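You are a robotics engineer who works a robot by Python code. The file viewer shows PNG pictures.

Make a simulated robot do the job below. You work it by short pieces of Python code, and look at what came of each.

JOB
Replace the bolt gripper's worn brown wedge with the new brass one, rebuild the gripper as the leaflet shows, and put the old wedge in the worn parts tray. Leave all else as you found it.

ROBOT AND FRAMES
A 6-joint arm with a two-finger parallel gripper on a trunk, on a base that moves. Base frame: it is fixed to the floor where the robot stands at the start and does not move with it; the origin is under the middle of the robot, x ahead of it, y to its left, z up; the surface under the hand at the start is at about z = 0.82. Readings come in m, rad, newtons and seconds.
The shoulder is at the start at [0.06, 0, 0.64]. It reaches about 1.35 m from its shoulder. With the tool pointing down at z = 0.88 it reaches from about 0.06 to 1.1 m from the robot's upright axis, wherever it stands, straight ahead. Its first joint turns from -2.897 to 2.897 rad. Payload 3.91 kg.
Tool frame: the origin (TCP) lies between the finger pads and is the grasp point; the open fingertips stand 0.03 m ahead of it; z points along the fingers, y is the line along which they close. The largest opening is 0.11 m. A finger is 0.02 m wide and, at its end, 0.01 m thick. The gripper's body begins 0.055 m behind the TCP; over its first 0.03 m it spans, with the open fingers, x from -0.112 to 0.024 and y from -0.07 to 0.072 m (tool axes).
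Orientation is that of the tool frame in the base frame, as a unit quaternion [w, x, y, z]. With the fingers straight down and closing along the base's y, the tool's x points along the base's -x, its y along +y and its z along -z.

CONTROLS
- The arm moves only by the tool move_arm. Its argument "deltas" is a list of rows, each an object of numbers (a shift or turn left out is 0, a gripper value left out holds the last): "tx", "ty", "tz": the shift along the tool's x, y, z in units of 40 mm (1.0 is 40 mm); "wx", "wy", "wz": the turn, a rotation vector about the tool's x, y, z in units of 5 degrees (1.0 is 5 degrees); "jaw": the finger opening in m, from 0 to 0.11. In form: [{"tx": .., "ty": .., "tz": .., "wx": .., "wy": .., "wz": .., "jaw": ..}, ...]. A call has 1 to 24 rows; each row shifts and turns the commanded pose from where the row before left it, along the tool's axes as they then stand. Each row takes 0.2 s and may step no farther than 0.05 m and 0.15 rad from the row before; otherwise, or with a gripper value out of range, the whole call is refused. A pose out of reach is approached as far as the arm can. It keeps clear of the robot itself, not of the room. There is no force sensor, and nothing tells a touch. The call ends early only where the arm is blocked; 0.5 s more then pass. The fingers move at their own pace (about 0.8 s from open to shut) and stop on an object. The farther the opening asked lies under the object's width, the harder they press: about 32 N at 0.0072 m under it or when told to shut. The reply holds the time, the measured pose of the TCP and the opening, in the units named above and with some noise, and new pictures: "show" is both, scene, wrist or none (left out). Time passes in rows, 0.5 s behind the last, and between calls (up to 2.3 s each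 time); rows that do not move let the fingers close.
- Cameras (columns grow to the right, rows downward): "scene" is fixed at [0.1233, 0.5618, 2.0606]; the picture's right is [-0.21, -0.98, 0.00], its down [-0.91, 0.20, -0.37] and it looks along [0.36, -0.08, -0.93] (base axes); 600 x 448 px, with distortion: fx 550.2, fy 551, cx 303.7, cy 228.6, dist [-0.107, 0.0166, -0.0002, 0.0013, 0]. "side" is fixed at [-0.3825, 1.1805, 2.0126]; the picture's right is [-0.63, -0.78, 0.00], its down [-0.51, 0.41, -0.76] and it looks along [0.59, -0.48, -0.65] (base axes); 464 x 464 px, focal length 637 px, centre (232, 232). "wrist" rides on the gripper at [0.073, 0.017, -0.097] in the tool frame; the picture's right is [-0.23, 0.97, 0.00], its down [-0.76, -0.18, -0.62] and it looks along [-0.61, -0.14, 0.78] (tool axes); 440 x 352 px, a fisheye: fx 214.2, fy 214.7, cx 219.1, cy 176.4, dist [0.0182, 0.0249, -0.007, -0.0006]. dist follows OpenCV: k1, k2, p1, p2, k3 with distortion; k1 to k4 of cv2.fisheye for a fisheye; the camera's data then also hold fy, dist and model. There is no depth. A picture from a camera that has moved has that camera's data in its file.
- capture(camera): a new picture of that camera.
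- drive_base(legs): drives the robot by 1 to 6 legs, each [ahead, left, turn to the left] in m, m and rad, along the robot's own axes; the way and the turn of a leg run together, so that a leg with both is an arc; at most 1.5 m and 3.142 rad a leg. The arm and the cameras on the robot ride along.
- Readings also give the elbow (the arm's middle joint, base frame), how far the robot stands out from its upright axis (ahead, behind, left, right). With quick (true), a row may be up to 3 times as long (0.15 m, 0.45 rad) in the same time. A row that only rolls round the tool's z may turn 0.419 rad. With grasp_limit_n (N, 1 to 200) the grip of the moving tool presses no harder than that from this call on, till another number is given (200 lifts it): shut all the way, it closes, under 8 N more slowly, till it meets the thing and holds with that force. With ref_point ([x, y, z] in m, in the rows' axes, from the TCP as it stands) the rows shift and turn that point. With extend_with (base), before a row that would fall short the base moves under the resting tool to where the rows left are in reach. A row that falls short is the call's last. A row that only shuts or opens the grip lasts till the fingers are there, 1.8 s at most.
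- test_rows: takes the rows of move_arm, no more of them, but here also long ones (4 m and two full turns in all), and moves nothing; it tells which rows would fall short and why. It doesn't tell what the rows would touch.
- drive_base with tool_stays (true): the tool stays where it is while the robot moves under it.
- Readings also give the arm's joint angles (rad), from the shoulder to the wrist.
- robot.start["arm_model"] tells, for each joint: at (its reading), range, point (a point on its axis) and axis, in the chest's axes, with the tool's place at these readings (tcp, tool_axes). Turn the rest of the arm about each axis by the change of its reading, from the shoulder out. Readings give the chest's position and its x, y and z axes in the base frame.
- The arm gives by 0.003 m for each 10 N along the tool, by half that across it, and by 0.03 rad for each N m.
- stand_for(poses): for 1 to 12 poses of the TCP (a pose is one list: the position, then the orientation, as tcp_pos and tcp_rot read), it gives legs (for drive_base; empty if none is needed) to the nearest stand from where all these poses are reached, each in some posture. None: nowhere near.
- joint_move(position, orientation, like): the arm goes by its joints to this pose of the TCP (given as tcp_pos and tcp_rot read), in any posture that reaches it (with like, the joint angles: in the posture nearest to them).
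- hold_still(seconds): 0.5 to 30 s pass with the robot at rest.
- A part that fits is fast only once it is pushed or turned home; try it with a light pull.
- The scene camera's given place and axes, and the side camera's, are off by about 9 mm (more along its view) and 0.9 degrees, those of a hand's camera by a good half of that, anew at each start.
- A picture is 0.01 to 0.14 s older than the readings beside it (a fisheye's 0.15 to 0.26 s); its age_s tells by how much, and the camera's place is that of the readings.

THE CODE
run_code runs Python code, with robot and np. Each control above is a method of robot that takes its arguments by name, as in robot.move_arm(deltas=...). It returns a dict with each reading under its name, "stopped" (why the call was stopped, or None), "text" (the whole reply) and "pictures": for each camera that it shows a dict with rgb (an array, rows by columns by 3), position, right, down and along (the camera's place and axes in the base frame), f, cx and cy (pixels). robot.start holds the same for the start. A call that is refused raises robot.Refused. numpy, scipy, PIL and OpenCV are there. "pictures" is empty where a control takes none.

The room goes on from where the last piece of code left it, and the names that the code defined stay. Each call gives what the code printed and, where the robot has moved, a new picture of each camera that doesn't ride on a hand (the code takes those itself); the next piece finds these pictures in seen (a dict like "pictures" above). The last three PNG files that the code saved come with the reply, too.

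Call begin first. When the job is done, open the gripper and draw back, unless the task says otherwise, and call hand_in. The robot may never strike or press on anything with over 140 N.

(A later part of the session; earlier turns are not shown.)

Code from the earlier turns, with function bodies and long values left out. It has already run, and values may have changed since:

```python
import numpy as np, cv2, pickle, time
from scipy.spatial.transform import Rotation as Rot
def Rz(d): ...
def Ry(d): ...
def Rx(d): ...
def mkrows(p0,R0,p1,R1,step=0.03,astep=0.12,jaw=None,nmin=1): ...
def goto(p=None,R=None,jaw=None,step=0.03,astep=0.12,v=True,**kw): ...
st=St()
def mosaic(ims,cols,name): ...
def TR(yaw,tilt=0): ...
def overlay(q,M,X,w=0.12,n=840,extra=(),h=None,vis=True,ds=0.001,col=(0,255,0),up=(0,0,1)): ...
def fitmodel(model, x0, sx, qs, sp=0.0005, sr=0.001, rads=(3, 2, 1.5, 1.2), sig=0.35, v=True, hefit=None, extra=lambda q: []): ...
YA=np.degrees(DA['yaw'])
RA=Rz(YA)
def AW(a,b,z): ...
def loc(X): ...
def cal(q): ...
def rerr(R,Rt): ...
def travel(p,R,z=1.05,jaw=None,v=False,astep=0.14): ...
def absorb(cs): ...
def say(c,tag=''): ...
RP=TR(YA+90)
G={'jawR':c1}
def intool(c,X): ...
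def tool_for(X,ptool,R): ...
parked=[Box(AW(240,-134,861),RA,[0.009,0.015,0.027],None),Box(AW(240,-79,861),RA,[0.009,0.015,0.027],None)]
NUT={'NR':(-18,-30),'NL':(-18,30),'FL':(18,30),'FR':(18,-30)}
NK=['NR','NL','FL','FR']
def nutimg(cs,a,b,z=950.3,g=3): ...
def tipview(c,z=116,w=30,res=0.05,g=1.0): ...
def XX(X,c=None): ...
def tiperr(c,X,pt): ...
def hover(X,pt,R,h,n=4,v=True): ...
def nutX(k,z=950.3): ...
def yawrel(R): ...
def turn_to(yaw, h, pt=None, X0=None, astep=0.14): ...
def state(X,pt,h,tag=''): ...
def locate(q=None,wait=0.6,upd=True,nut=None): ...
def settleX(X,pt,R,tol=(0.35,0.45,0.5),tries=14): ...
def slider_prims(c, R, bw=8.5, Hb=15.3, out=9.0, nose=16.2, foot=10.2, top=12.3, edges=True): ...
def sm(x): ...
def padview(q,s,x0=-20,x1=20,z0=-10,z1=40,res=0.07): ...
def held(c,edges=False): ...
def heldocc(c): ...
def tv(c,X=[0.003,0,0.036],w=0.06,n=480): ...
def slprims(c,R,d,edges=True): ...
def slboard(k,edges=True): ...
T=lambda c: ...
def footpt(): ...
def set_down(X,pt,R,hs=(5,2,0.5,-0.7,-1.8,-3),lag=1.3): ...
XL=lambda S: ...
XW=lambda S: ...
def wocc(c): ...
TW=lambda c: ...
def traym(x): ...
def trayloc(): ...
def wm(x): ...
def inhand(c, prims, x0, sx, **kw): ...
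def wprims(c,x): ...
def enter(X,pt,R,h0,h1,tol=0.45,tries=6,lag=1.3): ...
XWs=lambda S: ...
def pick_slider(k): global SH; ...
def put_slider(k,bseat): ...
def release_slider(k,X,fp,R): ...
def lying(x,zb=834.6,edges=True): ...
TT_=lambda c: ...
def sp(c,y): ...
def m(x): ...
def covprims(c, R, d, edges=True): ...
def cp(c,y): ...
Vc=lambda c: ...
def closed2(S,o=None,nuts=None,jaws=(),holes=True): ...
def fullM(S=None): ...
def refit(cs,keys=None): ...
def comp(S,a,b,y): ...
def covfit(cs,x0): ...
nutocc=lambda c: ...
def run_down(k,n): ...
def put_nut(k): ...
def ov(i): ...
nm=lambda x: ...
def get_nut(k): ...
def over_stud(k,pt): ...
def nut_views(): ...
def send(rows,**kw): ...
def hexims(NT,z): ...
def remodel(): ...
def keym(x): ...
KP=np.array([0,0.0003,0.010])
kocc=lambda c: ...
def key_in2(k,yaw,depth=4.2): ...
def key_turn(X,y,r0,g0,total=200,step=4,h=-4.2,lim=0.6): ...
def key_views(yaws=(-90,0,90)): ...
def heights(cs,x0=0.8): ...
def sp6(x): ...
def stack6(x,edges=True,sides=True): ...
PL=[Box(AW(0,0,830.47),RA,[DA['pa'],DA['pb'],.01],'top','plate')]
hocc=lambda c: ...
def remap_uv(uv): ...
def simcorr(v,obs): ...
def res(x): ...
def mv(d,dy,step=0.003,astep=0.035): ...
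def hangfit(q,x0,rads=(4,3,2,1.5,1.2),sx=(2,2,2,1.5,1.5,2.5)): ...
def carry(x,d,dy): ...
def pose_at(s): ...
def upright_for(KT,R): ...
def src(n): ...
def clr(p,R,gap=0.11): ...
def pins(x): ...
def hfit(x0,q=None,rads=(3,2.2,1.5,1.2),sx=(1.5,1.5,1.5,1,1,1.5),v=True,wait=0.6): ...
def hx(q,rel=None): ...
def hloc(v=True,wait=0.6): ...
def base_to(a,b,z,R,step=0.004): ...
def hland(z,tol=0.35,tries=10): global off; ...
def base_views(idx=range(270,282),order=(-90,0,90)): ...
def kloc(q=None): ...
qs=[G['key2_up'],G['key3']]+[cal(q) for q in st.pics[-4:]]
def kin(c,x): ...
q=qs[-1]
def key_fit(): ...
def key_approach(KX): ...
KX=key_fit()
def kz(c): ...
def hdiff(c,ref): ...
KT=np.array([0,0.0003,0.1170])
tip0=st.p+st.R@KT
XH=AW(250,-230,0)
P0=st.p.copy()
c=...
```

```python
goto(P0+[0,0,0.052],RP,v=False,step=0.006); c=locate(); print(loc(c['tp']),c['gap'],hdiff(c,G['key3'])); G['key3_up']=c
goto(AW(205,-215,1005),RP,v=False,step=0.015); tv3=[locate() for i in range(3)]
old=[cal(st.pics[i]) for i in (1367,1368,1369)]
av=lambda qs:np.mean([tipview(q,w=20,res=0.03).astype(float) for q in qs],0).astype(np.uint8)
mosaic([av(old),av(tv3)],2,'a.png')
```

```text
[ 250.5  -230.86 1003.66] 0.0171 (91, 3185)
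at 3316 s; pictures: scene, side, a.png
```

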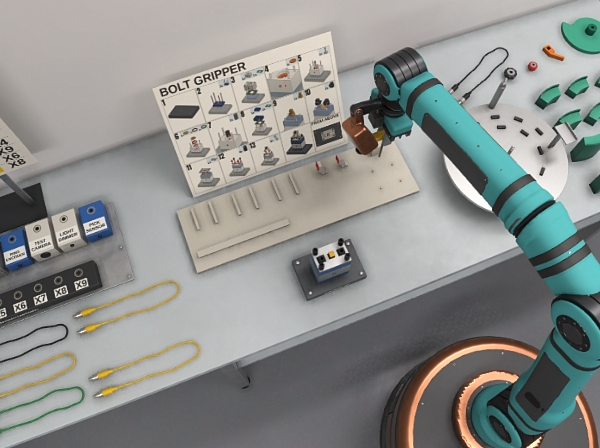

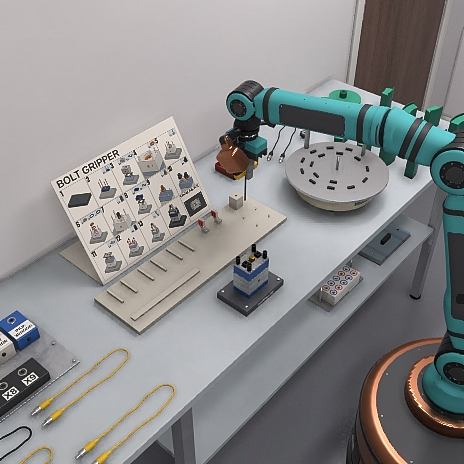

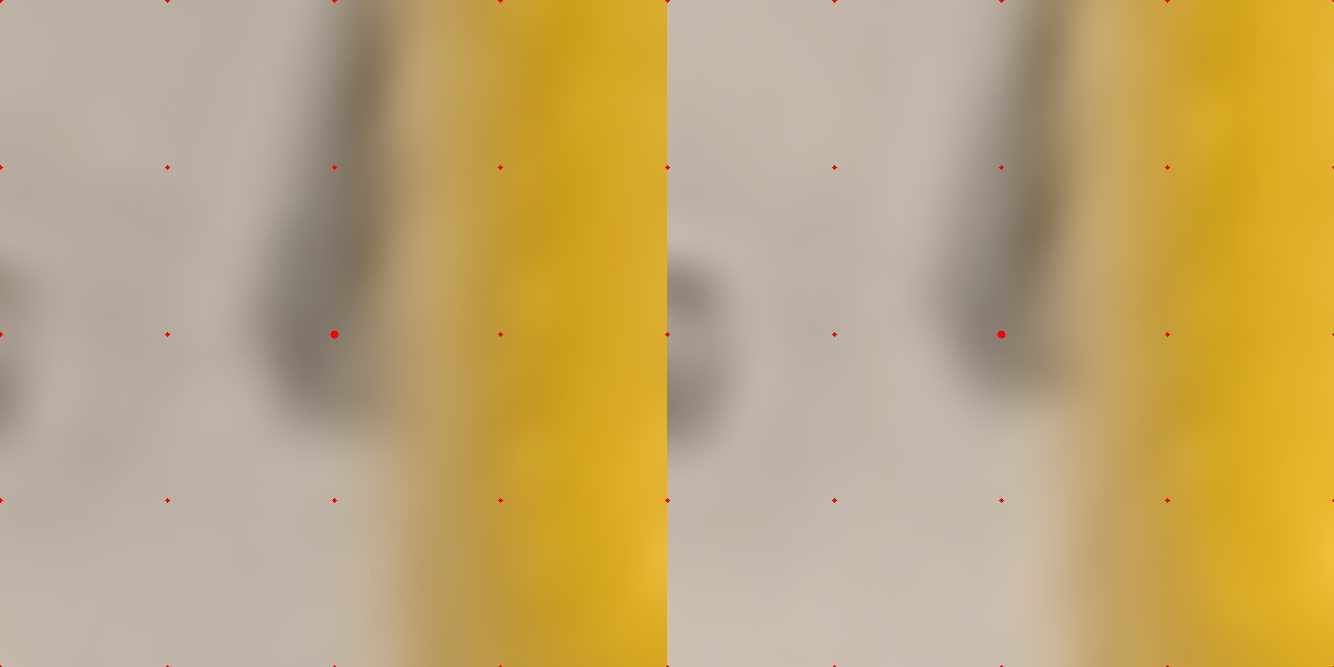

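```python
KT=np.array([-0.00065,-0.00015,0.1170])
st.nh.update(NR=0.86,NL=1.1,FL=1.06,FR=1.0); remodel()
def sfit(c,k):
    f=fitmodel(lambda x:stack6(x)+PL+st.BM+list(st.more),np.r_[st.S[:2],840.5,0,0,st.S[2]],np.array([.5,.5,1.5,1,1,1]),[cal(st.pics[c['id']])],rads=(3,2.2,1.5,1.2),extra=kocc,v=False); x=f['x']; P,R=sp6(x)
    return loc(P+R@np.array([NUT[k][0],NUT[k][1],110.7])/1000)[2]-951.2,x
X,y,r0,g0=key_in2('FL',143)
print(sfit(st.c,'FL'),hdiff(st.c,G['key3']))
```

```text
hover mean [-0.85 -0.24  0.39] sd [0.01 0.77 0.12] rot [-0.09  0.35  0.24] 1207 [0.19 0.2  0.19] S [-0.12  0.44 -0.34]
land(3) [-0.3   0.28  0.2 ]
entry [ 0.27 -0.81 -0.86]
push yaw 143.0 tip [ 0.35 -0.88 -0.67] lag 2.3 rot [0.11 0.27 0.24] gap 17.1 S [-0.06  0.56 -0.33]
seek yaw 138.0 tip [-0.71  0.3  -3.73] lag -0.7 rot [0.18 0.18 0.26] gap 17.1 S [-0.06  0.31 -0.18]
seated yaw 138.0 tip [-0.78  0.21 -3.91] lag 0.3 rot [0.28 0.49 0.27] gap 17.1 S [-0.05  0.1  -0.21]
(np.float64(-0.3100000000000591), array([ -0.8726,  -0.0949, 840.41  ,  -0.076 ,   0.542 ,  -0.1481])) (529, 3185)
at 3332 s; pictures: scene, side
```

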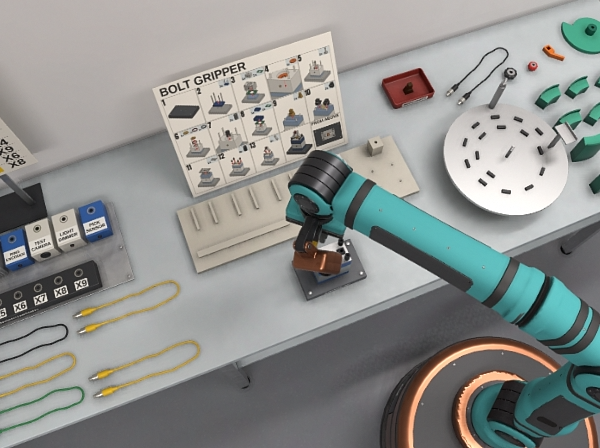

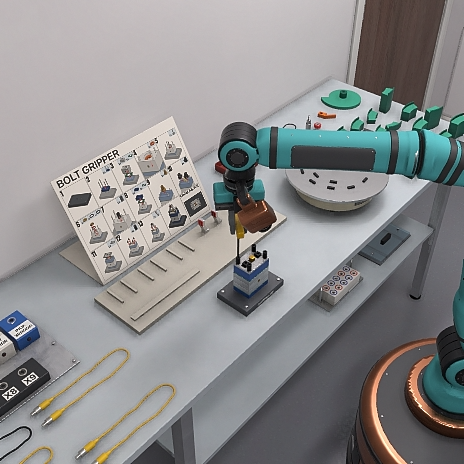

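```python
y_start=y
y,c=key_turn(X,y,r0,g0,total=200,step=5,lim=0.7)
print(y,sfit(c,'FL'),hdiff(c,G['key3']))
mosaic([cv2.resize(c['rgb'],(880,704))],1,'a.png')
```

```text
5:-0.09 10:-0.25 15:-0.24 20:-0.17 25:-0.14 30:-0.07 35:-0.02 40:0.08 45:-0.09 50:0.06 55:0.19 60:0.16 65:-0.07 70:-0.04 75:-0.03 80:0.14 85:0.03 90:0.25 95:0.07 100:0.31 105:0.23 110:-0.07 115:0.24 120:-0.11 125:0.26 130:-0.06 135:0.27 140:-0.02 145:0.38 150:0.12 155:0.23 160:0.02 165:0.41 170:0.16 175:0.01 180:0.17 185:0.06 190:0.16 195:0.13 200:0.58
last [[190.     0.16  17.1   -2.07  -4.34]
 [195.     0.13  17.1   -1.96  -4.26]
 [200.     0.58  17.2   -1.78  -4.18]]
-62 (np.float64(-1.3100000000000591), array([  0.6584,   0.6932, 838.5656,   1.0535,  -0.2972,  -2.1795])) (664, 3185)
at 3383 s; pictures: scene, side, a.png
```

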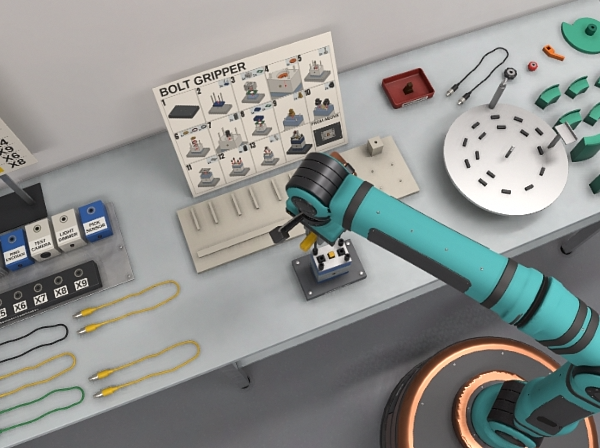

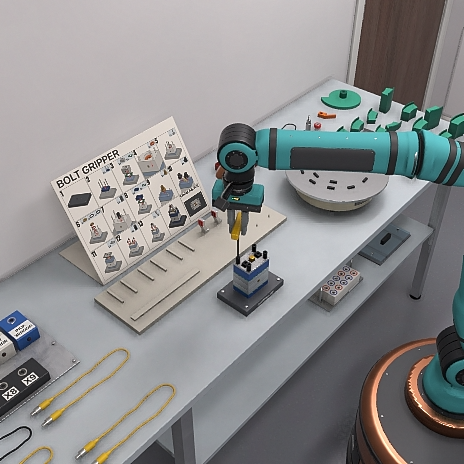

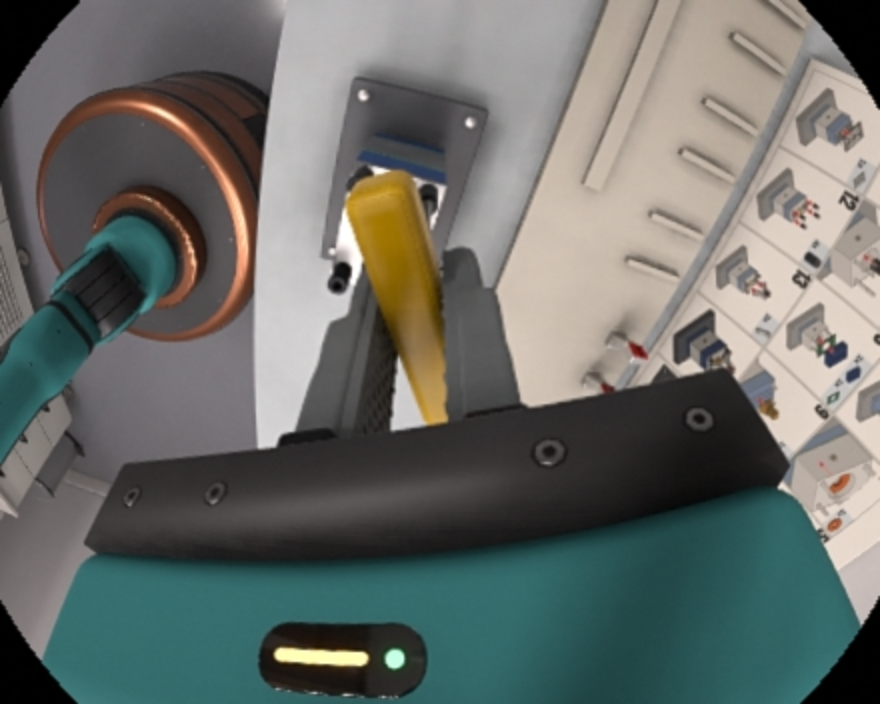

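```python
def kyaw(c,ref=None):
    # sideways place of the handle's near end in the picture (px), a gauge of twist in the pads
    im=c['rgb'][95:125,165:225].astype(float); w=np.clip((im[...,0]-im[...,2])/(im[...,0]+im[...,2]+1)-0.25,0,0.3)
    return round(float((w*np.arange(60)).sum()/w.sum()),2)
def kstep(X,y,n,step=3,lim=0.9,h=-4.2):
    for i in range(n):
        if y-step<-122: break
        y-=step; turn_to(y,h); c=locate(); e=tiperr(c,X,KT); r=RA.T@rerr(c['tR'],st.R)
        print('yaw %d turned %d lag %.2f gap %.1f S %.2f tip'%(y,y_start-y,r[2]-r0,c['gap']*1000,c['S'][2]),e.round(1),'twist',kyaw(c))
        if r[2]-r0>lim or c['gap']>g0+0.0005 or e[2]>-2.2 or abs(c['S'][2])>4: break
    return y,c
print([kyaw(q) for q in st.pics[-46:]])
y,c=kstep(X,y,8)
```

```text
[29.1, 29.13, 29.12, 29.1, 29.16, 29.15, 29.04, 29.01, 28.89, 28.85, 28.84, 28.67, 28.67, 28.71, 28.73, 28.76, 28.71, 28.64, 28.61, 28.59, 28.58, 28.54, 28.52, 28.51, 28.45, 28.42, 28.4, 28.33, 28.28, 28.29, 28.25, 28.24, 28.2, 28.17, 28.12, 28.05, 27.95, 27.88, 27.84, 27.83, 27.73, 27.77, 27.78, 27.79, 27.79, 27.72]
yaw -65 turned 203 lag 0.53 gap 17.2 S -1.74 tip [-1.1  1.2 -4.4] twist 27.64
yaw -68 turned 206 lag 0.37 gap 17.2 S -1.86 tip [-1.1  1.3 -3.9] twist 27.58
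yaw -71 turned 209 lag 0.52 gap 17.2 S -1.73 tip [-1.3  1.  -4.3] twist 27.58
yaw -74 turned 212 lag 0.57 gap 17.2 S -2.00 tip [-1.3  1.1 -4.2] twist 27.54
yaw -77 turned 215 lag 0.57 gap 17.2 S -1.46 tip [-1.2  1.  -4.5] twist 27.61
yaw -80 turned 218 lag 0.37 gap 17.2 S -1.26 tip [-1.1  1.1 -4.4] twist 27.64
yaw -83 turned 221 lag 0.22 gap 17.2 S -1.00 tip [-0.9  0.8 -4.2] twist 27.63
yaw -86 turned 224 lag 0.44 gap 17.2 S -1.08 tip [-0.8  0.9 -4.4] twist 27.61
at 3393 s; pictures: scene, side
```

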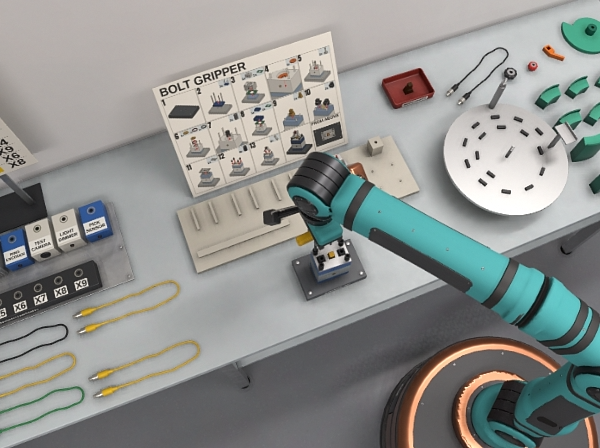

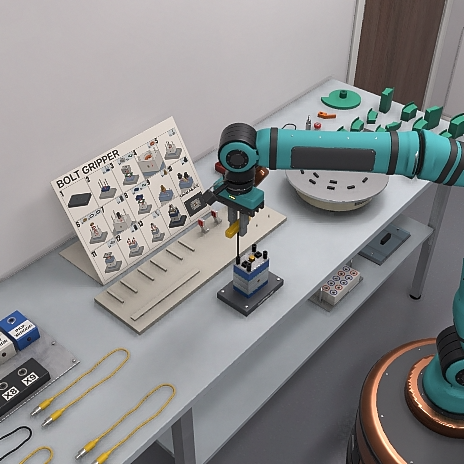

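```python
ids=[i for i in range(270,700) if 0.0165<st.pics[i]['gap']<0.018 and 1058<loc(st.pics[i]['cmd'][0])[2]<1066]
print(len(ids),ids[0],ids[-1])
Msave=st.M
out=[]
for i in ids:
    q=cal(st.pics[i]); f=fitmodel(fullM,np.array([0,0,0.]),np.array([0.3,0.3,1.0]),[q],v=False,rads=(3,2.2,1.5,1.2),extra=kocc); c=f['cams'][0]
    r=RA.T@rerr(c['tR'],q['cmd'][1]); l=loc(q['cmd'][0])
    print(i,l.round(0),'yaw %.0f lag %.2f S %.1f gap %.1f tw %.2f'%(yawrel(q['cmd'][1]),r[2],f['x'][2],q['gap']*1000,kyaw(q)))
```

```text
74 340 463
340 [ -17.  -31. 1065.] yaw -89 lag -0.07 S 1.5 gap 17.0 tw 28.24
341 [ -17.  -31. 1064.] yaw -89 lag -0.07 S 1.5 gap 17.0 tw 28.28
342 [ -17.  -31. 1064.] yaw -84 lag 0.00 S 1.4 gap 17.0 tw 28.45
343 [ -17.  -31. 1062.] yaw -84 lag -0.01 S 1.4 gap 17.0 tw 28.40
344 [ -17.  -31. 1061.] yaw -84 lag -0.02 S 1.4 gap 17.0 tw 28.44
345 [ -17.  -31. 1060.] yaw -84 lag -0.05 S 1.4 gap 17.0 tw 28.39
346 [ -17.  -31. 1062.] yaw -80 lag -0.09 S 1.4 gap 17.0 tw 28.45
347 [ -17.  -31. 1062.] yaw -76 lag -0.20 S 1.2 gap 17.0 tw 28.39
348 [ -17.  -31. 1062.] yaw -72 lag -0.29 S 1.4 gap 17.0 tw 28.37
349 [ -17.  -31. 1062.] yaw -68 lag -0.34 S 1.3 gap 17.0 tw 28.32
350 [ -17.  -31. 1062.] yaw -64 lag -0.07 S 1.4 gap 17.0 tw 28.31
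351 [ -17.  -31. 1062.] yaw -60 lag -0.11 S 1.5 gap 17.0 tw 28.33
352 [ -17.  -31. 1062.] yaw -56 lag -0.26 S 1.3 gap 17.0 tw 28.39
353 [ -17.  -31. 1062.] yaw -52 lag 0.06 S 1.3 gap 17.0 tw 28.42
354 [ -16.  -31. 1062.] yaw -48 lag -0.04 S 1.3 gap 17.0 tw 28.42
355 [ -16.  -31. 1062.] yaw -44 lag -0.13 S 1.3 gap 17.0 tw 28.44
356 [ -16.  -31. 1062.] yaw -40 lag -0.21 S 1.4 gap 17.0 tw 28.40
357 [ -16.  -31. 1062.] yaw -36 lag -0.23 S 1.4 gap 17.0 tw 28.44
358 [ -16.  -31. 1063.] yaw -6 lag 0.07 S 1.5 gap 17.0 tw 28.93
359 [ -16.  -31. 1063.] yaw 24 lag -0.24 S 1.6 gap 17.0 tw 29.07
360 [ -17.  -30. 1063.] yaw 54 lag -0.05 S 1.8 gap 17.0 tw 29.54
361 [ -17.  -30. 1063.] yaw 84 lag -0.20 S 1.7 gap 17.0 tw 29.22
362 [ -17.  -30. 1063.] yaw 114 lag 0.06 S 1.3 gap 17.0 tw 28.93
363 [ -17.  -30. 1063.] yaw 144 lag -0.22 S 1.3 gap 17.0 tw 29.07
364 [ -17.  -31. 1063.] yaw 174 lag 0.08 S 1.3 gap 17.0 tw 28.98
365 [ -17.  -31. 1063.] yaw 176 lag 0.21 S 1.2 gap 17.0 tw 28.94
366 [ -17.  -31. 1062.] yaw 176 lag 0.21 S 1.3 gap 17.0 tw 28.96
397 [  18.   29. 1066.] yaw -87 lag -0.08 S -0.1 gap 17.0 tw 28.53
398 [  18.   29. 1064.] yaw -87 lag -0.07 S -0.0 gap 17.0 tw 28.39
399 [  18.   29. 1063.] yaw -87 lag -0.10 S 0.2 gap 17.0 tw 28.40
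400 [  18.   29. 1063.] yaw -81 lag -0.38 S 0.2 gap 17.0 tw 28.44
401 [  18.   29. 1063.] yaw -75 lag -0.31 S 0.3 gap 17.0 tw 28.39
402 [  18.   29. 1063.] yaw -69 lag -0.25 S 1.1 gap 17.0 tw 28.45
403 [  18.   29. 1063.] yaw -63 lag -0.21 S 1.6 gap 17.0 tw 28.45
404 [  18.   29. 1063.] yaw -57 lag -0.35 S 1.5 gap 17.0 tw 28.57
405 [  18.   29. 1063.] yaw -51 lag -0.23 S 1.3 gap 17.0 tw 28.53
406 [  18.   29. 1063.] yaw -21 lag -0.32 S 1.4 gap 17.0 tw 28.62
407 [  18.   30. 1063.] yaw 9 lag -0.13 S 1.1 gap 17.0 tw 28.81
408 [  18.   30. 1063.] yaw 39 lag -0.11 S 1.0 gap 17.0 tw 28.93
409 [  18.   30. 1063.] yaw 69 lag -0.27 S 1.0 gap 17.0 tw 29.12
410 [  18.   30. 1063.] yaw 99 lag -0.30 S 0.8 gap 17.0 tw 29.27
418 [ -18.   30. 1066.] yaw -87 lag 0.17 S 0.8 gap 17.0 tw 28.67
419 [ -18.   30. 1064.] yaw -87 lag 0.13 S 0.8 gap 17.0 tw 28.63
420 [ -18.   30. 1063.] yaw -87 lag 0.14 S 0.8 gap 17.0 tw 28.61
421 [ -18.   30. 1063.] yaw -81 lag 0.25 S 0.7 gap 17.0 tw 28.58
422 [ -18.   30. 1063.] yaw -75 lag 0.06 S 0.4 gap 17.0 tw 28.54
423 [ -18.   30. 1063.] yaw -69 lag 0.01 S 0.4 gap 17.0 tw 28.54
424 [ -18.   30. 1063.] yaw -63 lag 0.04 S 0.5 gap 17.0 tw 28.80
425 [ -18.   30. 1063.] yaw -57 lag -0.01 S 0.4 gap 17.0 tw 28.98
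426 [ -18.   30. 1063.] yaw -51 lag 0.05 S 0.7 gap 17.0 tw 28.69
427 [ -19.   29. 1063.] yaw -21 lag 0.01 S 1.3 gap 17.0 tw 28.66
428 [ -19.   29. 1063.] yaw 9 lag 0.10 S 1.7 gap 17.0 tw 28.70
429 [ -19.   29. 1063.] yaw 39 lag 0.15 S 1.6 gap 17.0 tw 29.07
430 [ -18.   29. 1063.] yaw 69 lag 0.06 S 1.7 gap 17.0 tw 29.23
431 [ -18.   29. 1063.] yaw 99 lag 0.15 S 1.9 gap 17.0 tw 29.18
432 [ -18.   29. 1063.] yaw 129 lag 0.23 S 1.6 gap 17.0 tw 29.51
439 [  18.  -29. 1066.] yaw -87 lag 0.39 S 0.9 gap 17.0 tw 28.62
440 [  18.  -29. 1064.] yaw -82 lag 0.10 S 0.8 gap 17.0 tw 28.56
441 [  18.  -29. 1064.] yaw -77 lag 0.10 S 0.9 gap 17.0 tw 28.52
449 [  18.  -30. 1066.] yaw -87 lag 0.10 S 1.0 gap 17.0 tw 28.56
450 [  18.  -30. 1064.] yaw -87 lag 0.08 S 1.0 gap 17.0 tw 28.50
451 [  18.  -30. 1063.] yaw -87 lag 0.09 S 1.0 gap 17.0 tw 28.51
452 [  18.  -30. 1063.] yaw -81 lag 0.02 S 0.9 gap 17.0 tw 28.49
453 [  18.  -30. 1063.] yaw -75 lag 0.01 S 1.6 gap 17.0 tw 28.43
454 [  18.  -30. 1063.] yaw -69 lag 0.03 S 1.2 gap 17.0 tw 28.49
455 [  18.  -30. 1063.] yaw -63 lag -0.02 S 1.4 gap 17.0 tw 28.46
456 [  18.  -30. 1063.] yaw -57 lag -0.12 S 1.4 gap 17.0 tw 28.52
457 [  18.  -30. 1063.] yaw -51 lag -0.10 S 1.3 gap 17.0 tw 28.57
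458 [  18.  -30. 1063.] yaw -21 lag -0.16 S 1.4 gap 17.0 tw 28.80
459 [  18.  -30. 1063.] yaw 9 lag -0.11 S 1.0 gap 17.0 tw 29.03
460 [  18.  -31. 1063.] yaw 39 lag 0.12 S 1.1 gap 17.0 tw 29.30
461 [  18.  -31. 1063.] yaw 69 lag -0.07 S 1.3 gap 17.0 tw 29.36
462 [  19.  -31. 1063.] yaw 99 lag -0.08 S 1.9 gap 17.0 tw 29.47
463 [  19.  -31. 1063.] yaw 129 lag 0.07 S 1.0 gap 17.0 tw 29.84
at 3393 s; pictures: none, as the robot has not moved
```

```python
def key_out(k,X,y,back=8):
    for d in (back/2,back):
        turn_to(y+d,-4.2); c,e,r=state(X,KT,-4.2,'back')
    y+=back
    # take out any side load: put the command where the tip really is
    z0=sfit(c,k)[0]; h=e[2]; wig=0
    while h<2.5:
        h1=h+1.5; turn_to(y,h1); c,e,r=state(X,KT,h1,'up'); dz,x=sfit(c,k); print('    stack dz %.2f'%(dz-z0),x.round(1))
        if e[2]-h1<-1.6 or dz-z0>1.2:
            wig+=1
            if wig>4: turn_to(y,min(h,e[2])); print('STUCK'); return y,False
            d=(3,-6,8,-10)[wig-1]; y+=d; turn_to(y,h); c,e,r=state(X,KT,h,'wiggle'); continue
        h=h1
    turn_to(y,6); c,e,r=state(X,KT,6,'out'); dz,x=sfit(c,k); print('    stack dz %.2f'%(dz-z0),x.round(1))
    return y,(dz-z0)<1.5
y,ok=key_out('FL',X,y); print(ok)
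mosaic([cv2.resize(st.c['rgb'],(880,704))],1,'a.png')
```

```text
back yaw -82.0 tip [-0.93  0.98 -4.15] lag 0.1 rot [-0.27  0.    0.19] gap 17.2 S [-0.26  0.44 -1.01]
back yaw -78.0 tip [-1.04  1.11 -4.31] lag -0.1 rot [-0.43 -0.12  0.2 ] gap 17.2 S [ 0.04  0.34 -1.4 ]
up yaw -78.0 tip [-1.16  1.08 -3.61] lag -0.8 rot [-0.29 -0.14  0.21] gap 17.2 S [-0.33  0.26 -1.29]
    stack dz 0.13 [  0.3   0.7 840.1   0.2  -0.4  -1.5]
up yaw -78.0 tip [-1.16  1.32 -2.79] lag -1.5 rot [-0.43 -0.04  0.19] gap 17.2 S [-0.49  0.18 -1.59]
    stack dz -0.15 [  0.2   0.5 839.9   0.   -0.4  -1.7]
up yaw -78.0 tip [-3.19  1.12 -0.17] lag -0.4 rot [-0.39  0.3   0.2 ] gap 17.2 S [ 0.25  0.38 -2.29]
    stack dz 0.14 [  0.7   0.6 840.3  -0.   -0.   -1.9]
up yaw -78.0 tip [-2.9   2.1   0.82] lag -0.9 rot [-0.26  0.21  0.21] gap 17.2 S [ 0.32  0.28 -1.94]
    stack dz 0.19 [  0.7   0.9 840.2   0.3  -0.1  -1.2]
up yaw -78.0 tip [-2.5   1.5   2.59] lag -0.6 rot [-0.36  0.19  0.16] gap 17.2 S [ 0.64  0.3  -1.09]
    stack dz 0.44 [  1.1   0.4 840.7  -0.3  -0.2  -1. ]
out yaw -78.0 tip [-2.43  1.78  5.1 ] lag -0.9 rot [-0.39  0.22  0.17] gap 17.2 S [ 0.66  0.28 -0.89]
    stack dz -0.56 [  1.    0.9 839.4   0.3  -0.1  -0.5]
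True
at 3403 s; pictures: scene, side, a.png
```

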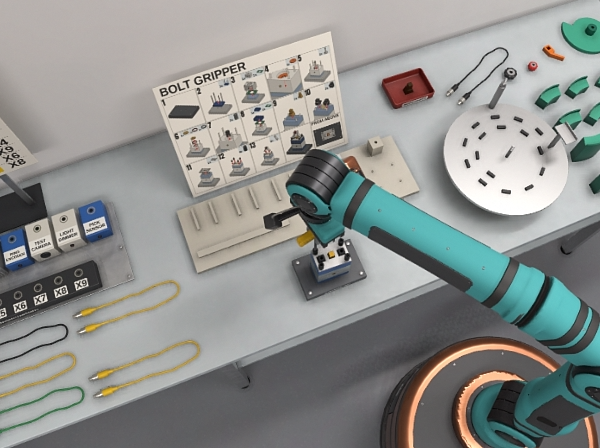

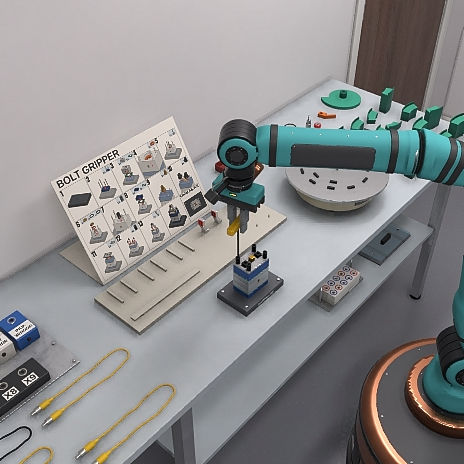

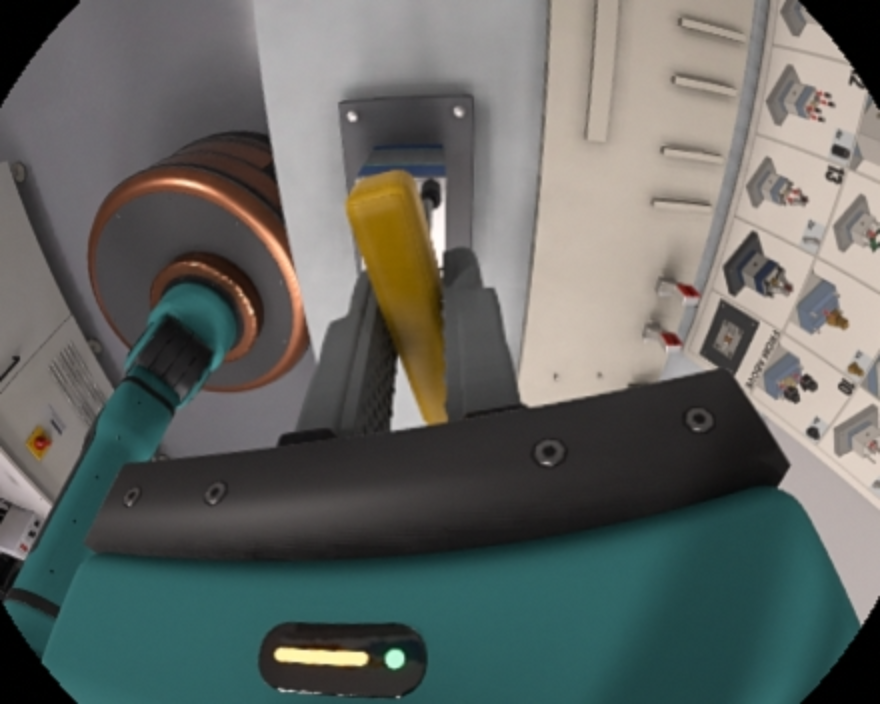

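```python
goto(st.p+[0,0,0.02],v=False)
KVW=key_views(yaws=(-90,0,90))
h,f=heights(KVW); print(h, st.S)
mosaic([cv2.resize(q['rgb'],(660,528)) for q in KVW[::2]],3,'a.png')
mosaic([cv2.resize(nutimg(KVW[i:i+2],NUT[k][0]*17.91/18,NUT[k][1]*29.89/30,z=950.6),(400,400)) for i in (0,2,4) for k in NK],4,'b.png')
```

```text
[  0.76  -0.23  -1.95 931.41   0.48   0.32  -1.23   0.74   0.92   0.71   0.77] [ 0.4636 -0.176  -1.4351]
at 3436 s; pictures: scene, side, a.png, b.png
```

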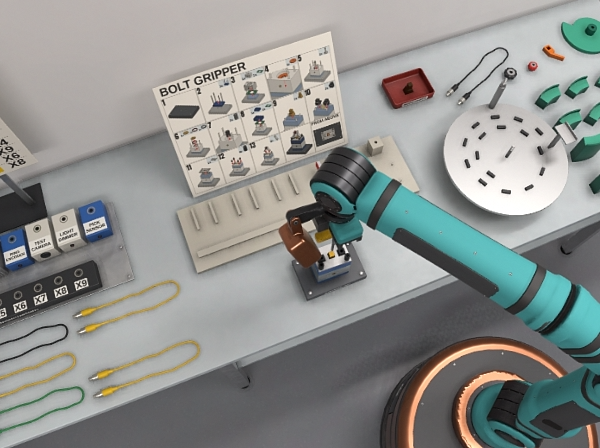

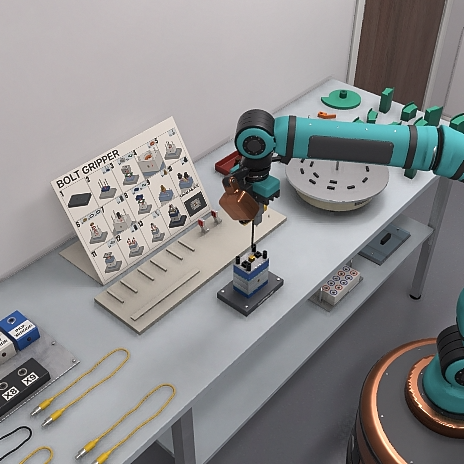

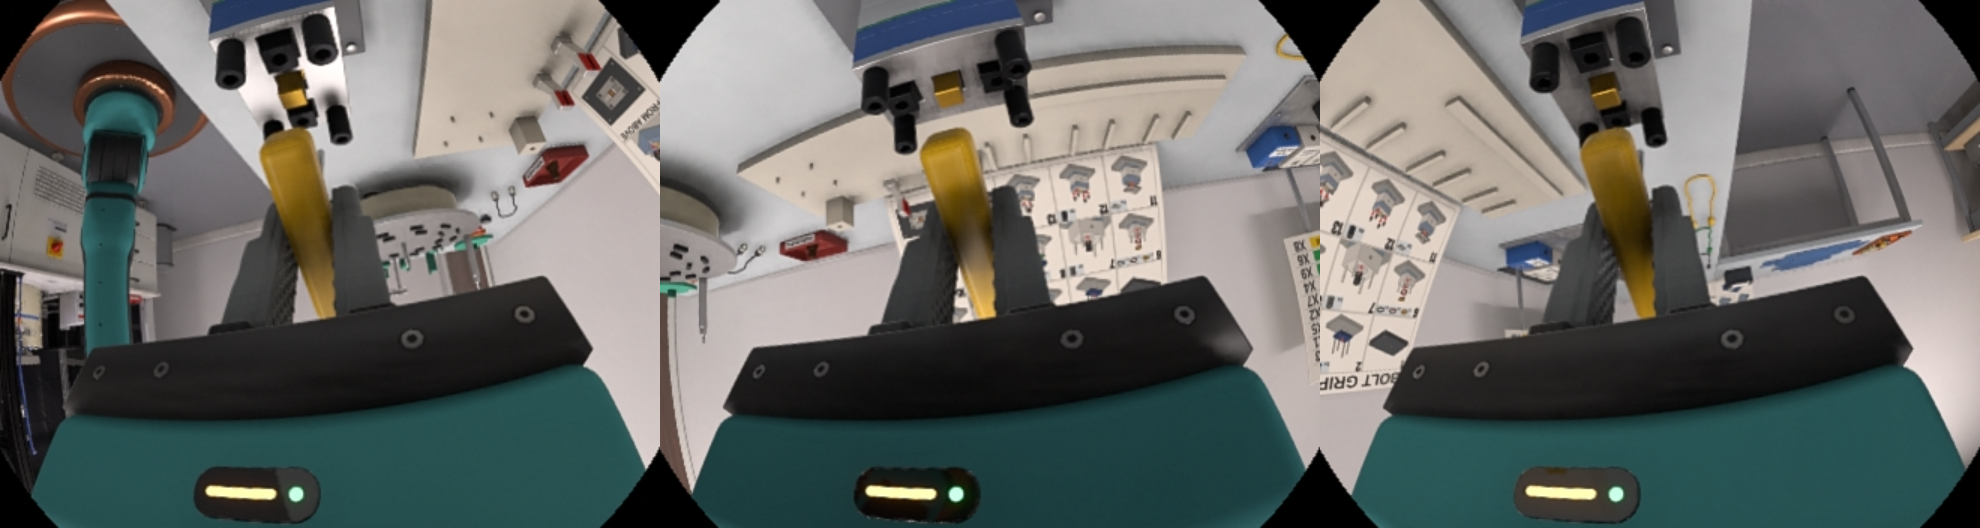

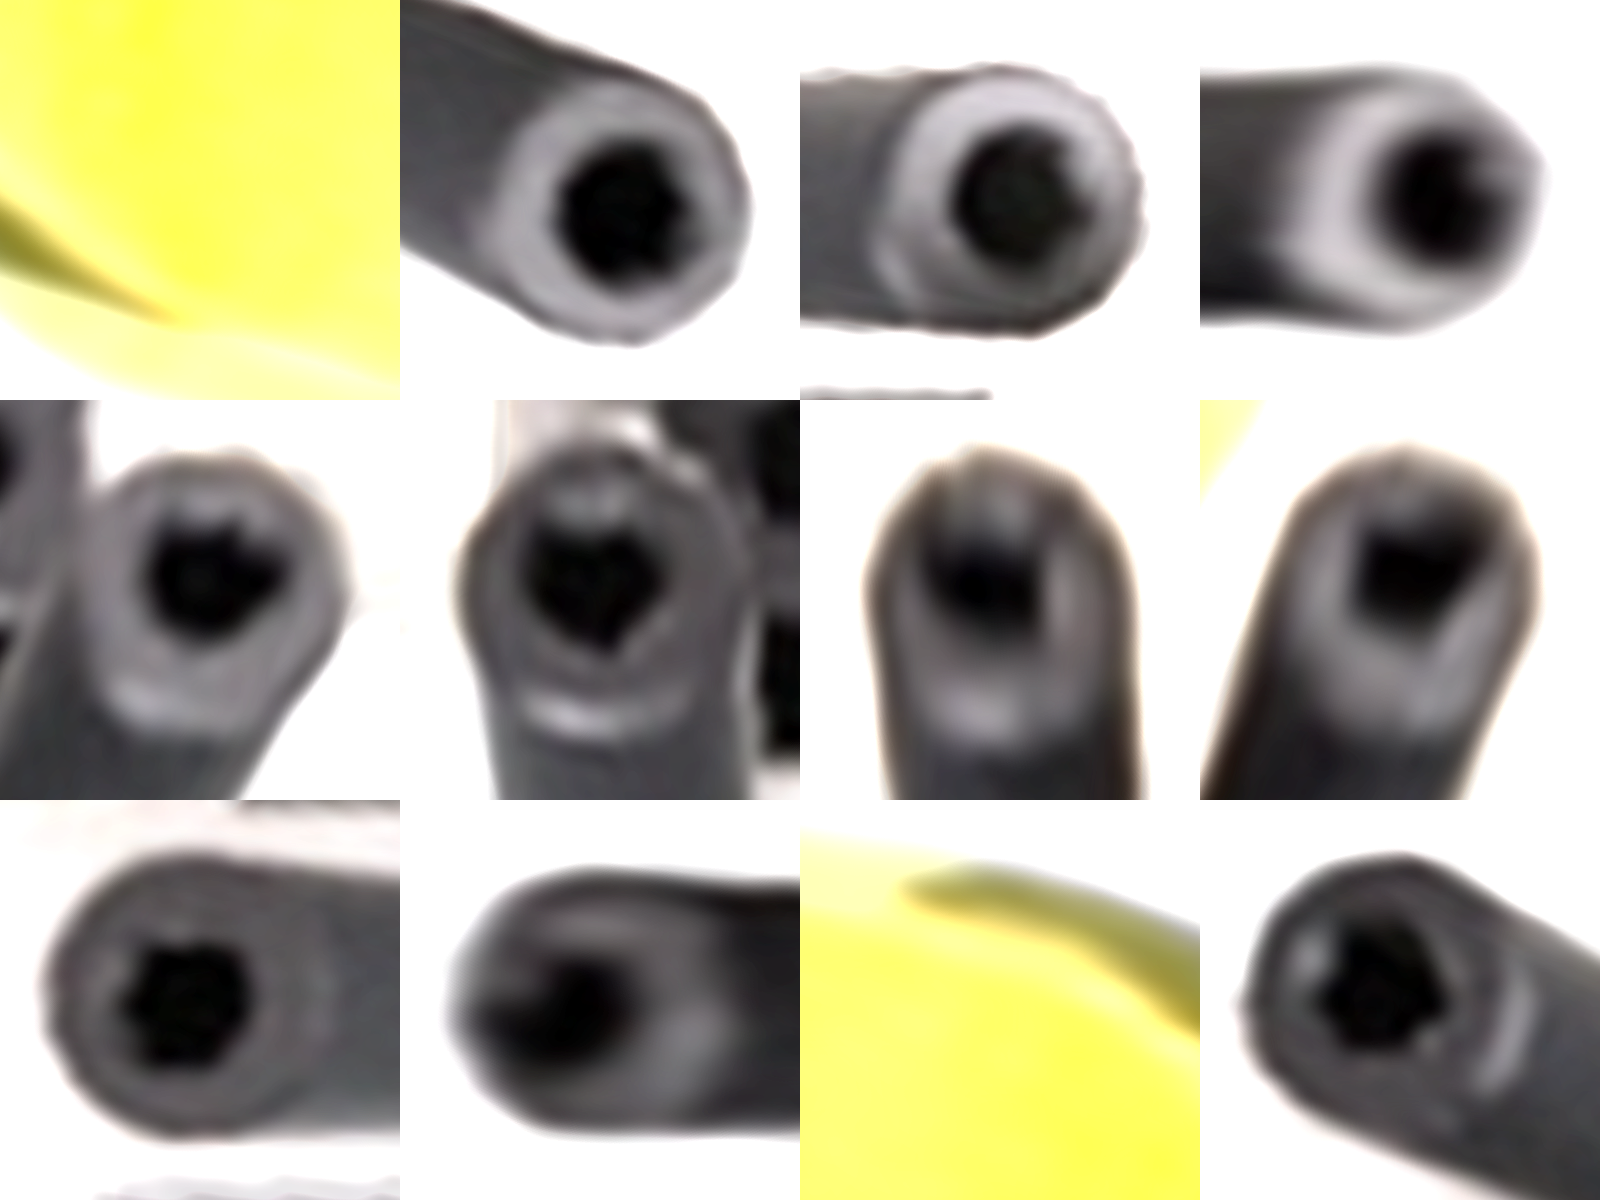

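```python
def tt(yaw,h,corr=None,astep=0.14):
    # turn about the upright through the key tip, with a yaw-dependent correction
    y0=yawrel(st.R); n=max(1,int(np.ceil(abs(np.radians(yaw-y0))/astep))); rows=[]; p,R=st.p,st.R; h0=st.h
    for i in range(1,n+1):
        yy=y0+(yaw-y0)*i/n; R1=TR(YA+yy); d=np.zeros(3) if corr is None else corr(yy)[:3]
        p1=tool_for(st.X0,KT,R1)+[0,0,(h0+(h-h0)*i/n)/1000]-RA@d/1000; rows+=mkrows(p,R,p1,R1,astep=0.15); p,R=p1,R1
    send(rows); st.h=h
def sweep(k,y0,y1=-120,step=15):
    X=nutX(k,950.3+st.nh[k]-0.58); R=TR(YA+y0)
    travel(tool_for(XX(X),KT,R)+[0,0,0.012],R,z=1.085); c=hover(X,KT,R,6,2); st.h=6; D=[]
    for yy in np.arange(y0,y1-1,-step):
        tt(yy,6); c=locate(upd=False); e=((c['tp']+c['tR']@KT)-st.X0)@RA*1000-[0,0,6]; r=RA.T@rerr(c['tR'],st.R); D.append(np.r_[yy,e,r[2]])
    D=np.array(D); print(D.round(2))
    B=lambda y:np.stack([np.ones_like(y),np.cos(np.radians(y)),np.sin(np.radians(y))],-1)
    W=np.linalg.lstsq(B(D[:,0]),D[:,1:],rcond=None)[0]; print('resid',np.std(B(D[:,0])@W-D[:,1:],0).round(2))
    return X,(lambda y:B(np.array(float(y)))@W)
st.S=np.array([0.45,0.2,-1.35]); remodel()
X,corr=sweep('NL',135)
```

```text
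hover mean [-1.21 -0.46  0.14] sd [0.   0.24 0.18] rot [-0.35 -0.08 -0.12] 1399 [0.17 0.18 0.18] S [-0.08  0.13 -1.56]
[[ 135.      0.16    0.3    -0.27   -0.12]
 [ 120.     -0.45    0.17   -0.05    0.21]
 [ 105.     -1.12    0.17   -0.56    0.08]
 [  90.      0.43    0.38    0.4     0.43]
 [  75.     -0.5    -0.16    0.      0.25]
 [  60.     -1.25    0.24   -0.29    0.16]
 [  45.     -0.73    0.32    0.55    0.49]
 [  30.     -1.37   -0.12   -0.03    0.29]
 [  15.     -1.61    0.68   -0.2     0.17]
 [   0.     -2.09    1.25   -0.16    0.24]
 [ -15.     -1.63    0.29   -0.43    0.2 ]
 [ -30.     -0.66    1.02   -0.47    0.3 ]
 [ -45.     -1.17    1.91    0.34    0.27]
 [ -60.     -1.06    2.42   -0.64    0.2 ]
 [ -75.     -1.39    2.59   -0.45    0.18]
 [ -90.     -1.51    2.25   -0.2     0.2 ]
 [-105.     -1.96    2.63   -0.2     0.58]
 [-120.     -0.47    1.93   -0.11    0.34]]
resid [0.5  0.35 0.3  0.15]
at 3467 s; pictures: scene, side
```

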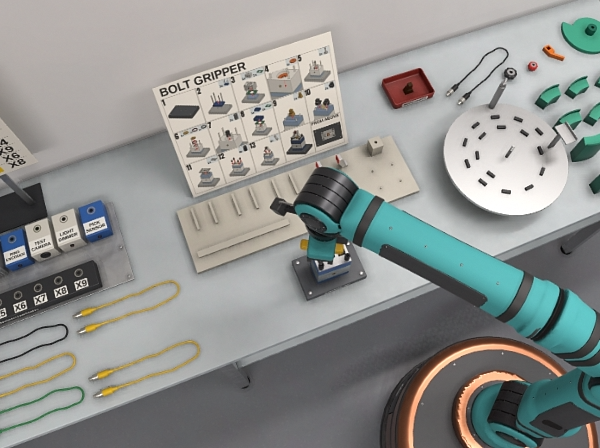

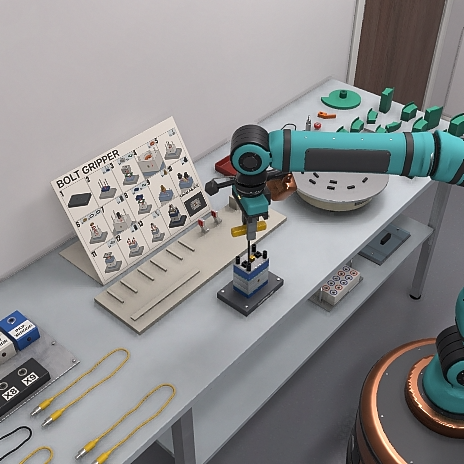

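```python
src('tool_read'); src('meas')
def gauge(i):
    q=cal(st.pics[i]); f=fitmodel(fullM,st.S,np.array([0.5,0.5,1.5]),[q],v=False,rads=(3,2.2,1.5,1.2),extra=kocc,sr=0.004,sp=0.001); c=f['cams'][0]; Rc=q['cmd'][1]
    ro=lambda R:np.degrees(Rot.from_matrix(R@Rc.T).as_rotvec())[2]
    return yawrel(Rc),loc(q['cmd'][0])[2],ro(q['tR']),ro(q['meas'][1]),ro(c['tR']),f['x'][2]
n=len(st.pics)
idsFL=[i for i in range(n-130,n) if 0.0165<st.pics[i]['gap']<0.018 and loc(st.pics[i]['cmd'][0])[2]>1060 and abs(np.degrees(np.arccos(-st.pics[i]['cmd'][1][2,2])))<1]
for i in idsFL: print(i,'yaw %.0f z %.1f read %.2f meas %.2f cam %.2f S %.2f'%gauge(i),np.round(np.degrees(st.pics[i]['q']),2)[-1])
```

```text
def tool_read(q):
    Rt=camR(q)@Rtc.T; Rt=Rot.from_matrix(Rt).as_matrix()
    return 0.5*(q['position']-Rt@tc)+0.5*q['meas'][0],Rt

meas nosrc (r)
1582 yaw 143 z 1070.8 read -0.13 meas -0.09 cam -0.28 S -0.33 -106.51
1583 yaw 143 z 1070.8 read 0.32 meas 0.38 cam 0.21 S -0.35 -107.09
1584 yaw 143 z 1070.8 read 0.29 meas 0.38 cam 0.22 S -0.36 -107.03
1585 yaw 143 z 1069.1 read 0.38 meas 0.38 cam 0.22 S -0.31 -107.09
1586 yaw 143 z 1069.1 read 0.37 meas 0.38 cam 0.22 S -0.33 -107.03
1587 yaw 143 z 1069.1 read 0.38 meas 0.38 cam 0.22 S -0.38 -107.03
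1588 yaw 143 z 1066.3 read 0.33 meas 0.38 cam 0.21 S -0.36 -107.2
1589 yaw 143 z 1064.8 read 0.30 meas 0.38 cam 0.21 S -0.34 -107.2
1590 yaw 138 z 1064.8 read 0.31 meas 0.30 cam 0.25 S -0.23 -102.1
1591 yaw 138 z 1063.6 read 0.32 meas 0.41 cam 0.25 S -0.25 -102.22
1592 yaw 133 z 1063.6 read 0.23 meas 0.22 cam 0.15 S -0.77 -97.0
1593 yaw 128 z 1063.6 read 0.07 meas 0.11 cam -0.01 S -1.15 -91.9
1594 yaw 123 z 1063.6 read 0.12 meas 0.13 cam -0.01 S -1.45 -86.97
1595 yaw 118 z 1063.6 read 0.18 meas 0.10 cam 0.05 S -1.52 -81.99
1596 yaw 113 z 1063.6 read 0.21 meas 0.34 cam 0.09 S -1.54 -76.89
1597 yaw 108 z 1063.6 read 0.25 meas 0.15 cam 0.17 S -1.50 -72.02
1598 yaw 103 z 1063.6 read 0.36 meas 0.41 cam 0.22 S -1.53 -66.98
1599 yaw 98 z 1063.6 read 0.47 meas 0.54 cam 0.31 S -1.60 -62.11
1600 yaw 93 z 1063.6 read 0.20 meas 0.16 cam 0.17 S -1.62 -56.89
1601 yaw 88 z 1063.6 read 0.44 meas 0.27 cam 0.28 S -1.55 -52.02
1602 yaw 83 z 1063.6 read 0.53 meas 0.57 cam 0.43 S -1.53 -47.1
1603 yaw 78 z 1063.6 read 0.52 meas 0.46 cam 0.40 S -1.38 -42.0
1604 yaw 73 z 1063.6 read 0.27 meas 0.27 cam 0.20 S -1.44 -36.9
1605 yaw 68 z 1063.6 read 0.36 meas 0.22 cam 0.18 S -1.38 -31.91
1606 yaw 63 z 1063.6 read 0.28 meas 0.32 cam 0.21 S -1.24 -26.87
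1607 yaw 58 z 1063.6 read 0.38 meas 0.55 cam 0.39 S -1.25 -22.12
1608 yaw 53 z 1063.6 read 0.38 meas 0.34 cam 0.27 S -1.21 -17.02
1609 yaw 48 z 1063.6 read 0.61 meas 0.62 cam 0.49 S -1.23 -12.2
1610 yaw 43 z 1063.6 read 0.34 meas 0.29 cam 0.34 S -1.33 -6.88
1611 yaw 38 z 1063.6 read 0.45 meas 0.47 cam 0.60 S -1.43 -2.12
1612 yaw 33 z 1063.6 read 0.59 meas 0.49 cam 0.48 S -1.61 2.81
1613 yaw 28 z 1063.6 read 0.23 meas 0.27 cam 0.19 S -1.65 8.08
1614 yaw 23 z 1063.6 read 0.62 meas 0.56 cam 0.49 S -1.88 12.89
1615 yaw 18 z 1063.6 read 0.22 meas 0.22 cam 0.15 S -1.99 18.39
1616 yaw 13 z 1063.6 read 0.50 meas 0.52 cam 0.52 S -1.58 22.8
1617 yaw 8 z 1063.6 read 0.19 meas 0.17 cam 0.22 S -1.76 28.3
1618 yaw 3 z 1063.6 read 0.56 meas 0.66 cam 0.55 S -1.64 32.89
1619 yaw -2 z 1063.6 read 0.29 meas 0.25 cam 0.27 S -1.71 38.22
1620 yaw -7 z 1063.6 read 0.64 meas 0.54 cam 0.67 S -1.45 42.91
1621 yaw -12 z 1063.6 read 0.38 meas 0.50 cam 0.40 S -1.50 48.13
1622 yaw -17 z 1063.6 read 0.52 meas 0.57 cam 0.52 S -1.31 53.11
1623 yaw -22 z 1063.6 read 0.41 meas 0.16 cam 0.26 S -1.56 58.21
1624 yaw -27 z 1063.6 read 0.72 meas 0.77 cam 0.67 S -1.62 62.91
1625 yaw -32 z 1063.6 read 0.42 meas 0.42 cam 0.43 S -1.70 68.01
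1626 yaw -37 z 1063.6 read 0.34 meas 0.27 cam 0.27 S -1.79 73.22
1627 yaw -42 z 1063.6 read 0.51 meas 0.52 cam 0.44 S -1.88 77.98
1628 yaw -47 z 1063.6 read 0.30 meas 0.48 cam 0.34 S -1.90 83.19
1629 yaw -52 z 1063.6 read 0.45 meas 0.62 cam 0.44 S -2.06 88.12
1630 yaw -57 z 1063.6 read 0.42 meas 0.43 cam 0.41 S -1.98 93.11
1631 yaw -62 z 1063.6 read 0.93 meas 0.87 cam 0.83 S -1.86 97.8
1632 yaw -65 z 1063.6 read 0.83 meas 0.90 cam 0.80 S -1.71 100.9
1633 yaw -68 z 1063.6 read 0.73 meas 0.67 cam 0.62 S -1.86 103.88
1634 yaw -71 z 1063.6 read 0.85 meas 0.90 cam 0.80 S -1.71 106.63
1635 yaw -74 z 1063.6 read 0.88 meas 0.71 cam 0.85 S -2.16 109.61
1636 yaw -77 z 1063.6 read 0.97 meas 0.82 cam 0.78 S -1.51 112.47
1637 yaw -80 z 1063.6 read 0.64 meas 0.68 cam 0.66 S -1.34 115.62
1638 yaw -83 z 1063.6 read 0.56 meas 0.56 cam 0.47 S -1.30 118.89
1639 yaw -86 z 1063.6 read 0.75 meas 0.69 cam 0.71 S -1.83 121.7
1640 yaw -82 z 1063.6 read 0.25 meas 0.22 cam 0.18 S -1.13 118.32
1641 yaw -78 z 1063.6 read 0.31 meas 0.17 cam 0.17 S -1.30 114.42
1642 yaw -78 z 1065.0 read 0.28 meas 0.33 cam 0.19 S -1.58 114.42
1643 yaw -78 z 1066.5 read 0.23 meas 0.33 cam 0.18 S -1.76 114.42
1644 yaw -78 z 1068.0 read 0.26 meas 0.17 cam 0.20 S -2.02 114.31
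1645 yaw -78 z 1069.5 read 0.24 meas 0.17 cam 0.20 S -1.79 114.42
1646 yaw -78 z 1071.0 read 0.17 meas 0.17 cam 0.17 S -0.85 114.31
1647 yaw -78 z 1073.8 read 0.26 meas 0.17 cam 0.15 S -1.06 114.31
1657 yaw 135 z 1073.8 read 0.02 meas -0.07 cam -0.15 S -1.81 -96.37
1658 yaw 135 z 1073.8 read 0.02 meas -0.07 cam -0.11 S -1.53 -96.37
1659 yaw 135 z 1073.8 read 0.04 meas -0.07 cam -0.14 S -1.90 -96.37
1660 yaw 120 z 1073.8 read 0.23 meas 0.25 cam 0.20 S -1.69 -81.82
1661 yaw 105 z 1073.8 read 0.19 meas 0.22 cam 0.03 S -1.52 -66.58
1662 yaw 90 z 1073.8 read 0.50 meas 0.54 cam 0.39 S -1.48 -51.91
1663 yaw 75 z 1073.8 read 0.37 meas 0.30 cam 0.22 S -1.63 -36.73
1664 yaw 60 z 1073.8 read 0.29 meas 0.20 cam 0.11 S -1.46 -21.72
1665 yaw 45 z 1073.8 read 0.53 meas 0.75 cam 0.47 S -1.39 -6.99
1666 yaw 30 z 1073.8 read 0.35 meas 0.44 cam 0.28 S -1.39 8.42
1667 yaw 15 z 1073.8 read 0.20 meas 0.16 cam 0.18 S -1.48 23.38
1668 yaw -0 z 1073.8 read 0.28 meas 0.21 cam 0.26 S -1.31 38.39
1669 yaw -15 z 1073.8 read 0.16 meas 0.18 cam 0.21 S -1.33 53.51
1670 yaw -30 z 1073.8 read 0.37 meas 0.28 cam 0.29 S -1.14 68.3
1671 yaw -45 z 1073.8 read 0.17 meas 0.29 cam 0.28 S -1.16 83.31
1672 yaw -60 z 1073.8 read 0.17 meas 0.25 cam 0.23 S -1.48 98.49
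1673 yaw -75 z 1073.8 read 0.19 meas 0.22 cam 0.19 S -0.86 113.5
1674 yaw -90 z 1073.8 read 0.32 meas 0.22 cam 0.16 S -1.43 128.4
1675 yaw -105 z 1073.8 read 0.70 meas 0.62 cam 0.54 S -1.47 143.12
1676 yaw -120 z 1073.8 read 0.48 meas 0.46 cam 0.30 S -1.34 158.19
at 3467 s; pictures: none, as the robot has not moved
```

```python
def engage(k,X,corr,y0):
    tt(y0+8,6,corr); tt(y0,6,corr)
    # land just over the socket
    for i in range(12):
        tt(y0,2.8,corr); tt(y0,1.3,corr); c=locate(); e=tiperr(c,X,KT)-[0,0,1.3]
        if np.hypot(*e[:2])<0.45: break
        st.p=st.p+RA@(e*[0.4,0.4,0.3])/1000
    print('land(%d)'%(i+1),e.round(2)); y=y0
    tt(y,-1.5,corr); c,e,r=state(X,KT,-1.5,'entry')
    if e[2]>-0.2: tt(y,3,corr); return None
    tt(y,-3.0,corr); c,e,r=state(X,KT,-3.0,'push')
    for i in range(14):
        if e[2]<-2.1 or e[2]>-0.2: break
        y-=5; tt(y,-3.0,corr); c,e,r=state(X,KT,-3.0,'seek')
    if e[2]>=-2.1: tt(y,3,corr); return None
    tt(y,-4.2,corr); c,e,r=state(X,KT,-4.2,'seated'); return y
def drive(X,corr,y,total=240,step=5,lim=0.68,more=0,h=-4.2,hard=1.3):
    y0=y; log=[]; g0=st.c['gap']; left=None
    while y>y0-total and y-step>=-122:
        y-=step; tt(y,h,corr); c=locate(); e=tiperr(c,X,KT); r=RA.T@rerr(c['tR'],st.R); log.append((y0-y,r[2],c['gap']*1000,c['S'][2],e[0],e[1],e[2]))
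        if r[2]>hard or c['gap']>g0+0.0005 or e[2]>-2.2 or abs(c['S'][2])>4: print('limit'); break
        if left is None and len(log)>=3 and np.mean([l[1] for l in log[-3:]])>lim: left=more
        if left is not None:
            if left<=0: break
            left-=step
    print(' '.join('%d:%.2f'%(l[0],l[1]) for l in log)); print('last',np.round(log[-4:],2)); return y,c,np.array(log)
tt(135,8,corr)
y=engage('NL',X,corr,129); print(y)
```

```text
land(4) [ 0.34  0.28 -0.24]
entry yaw 129.0 tip [ 0.46  0.27 -1.24] lag 0.3 rot [-0.46  0.02  0.19] gap 17.2 S [-0.07  0.14 -1.56]
push yaw 129.0 tip [ 0.5  -0.14 -2.95] lag 0.1 rot [-0.3  -0.09  0.2 ] gap 17.2 S [-0.03 -0.01 -1.52]
seated yaw 129.0 tip [ 0.51 -0.12 -4.41] lag -0.2 rot [-0.69  0.1   0.19] gap 17.2 S [ 0.01  0.09 -1.52]
129
at 3486 s; pictures: scene, side
```

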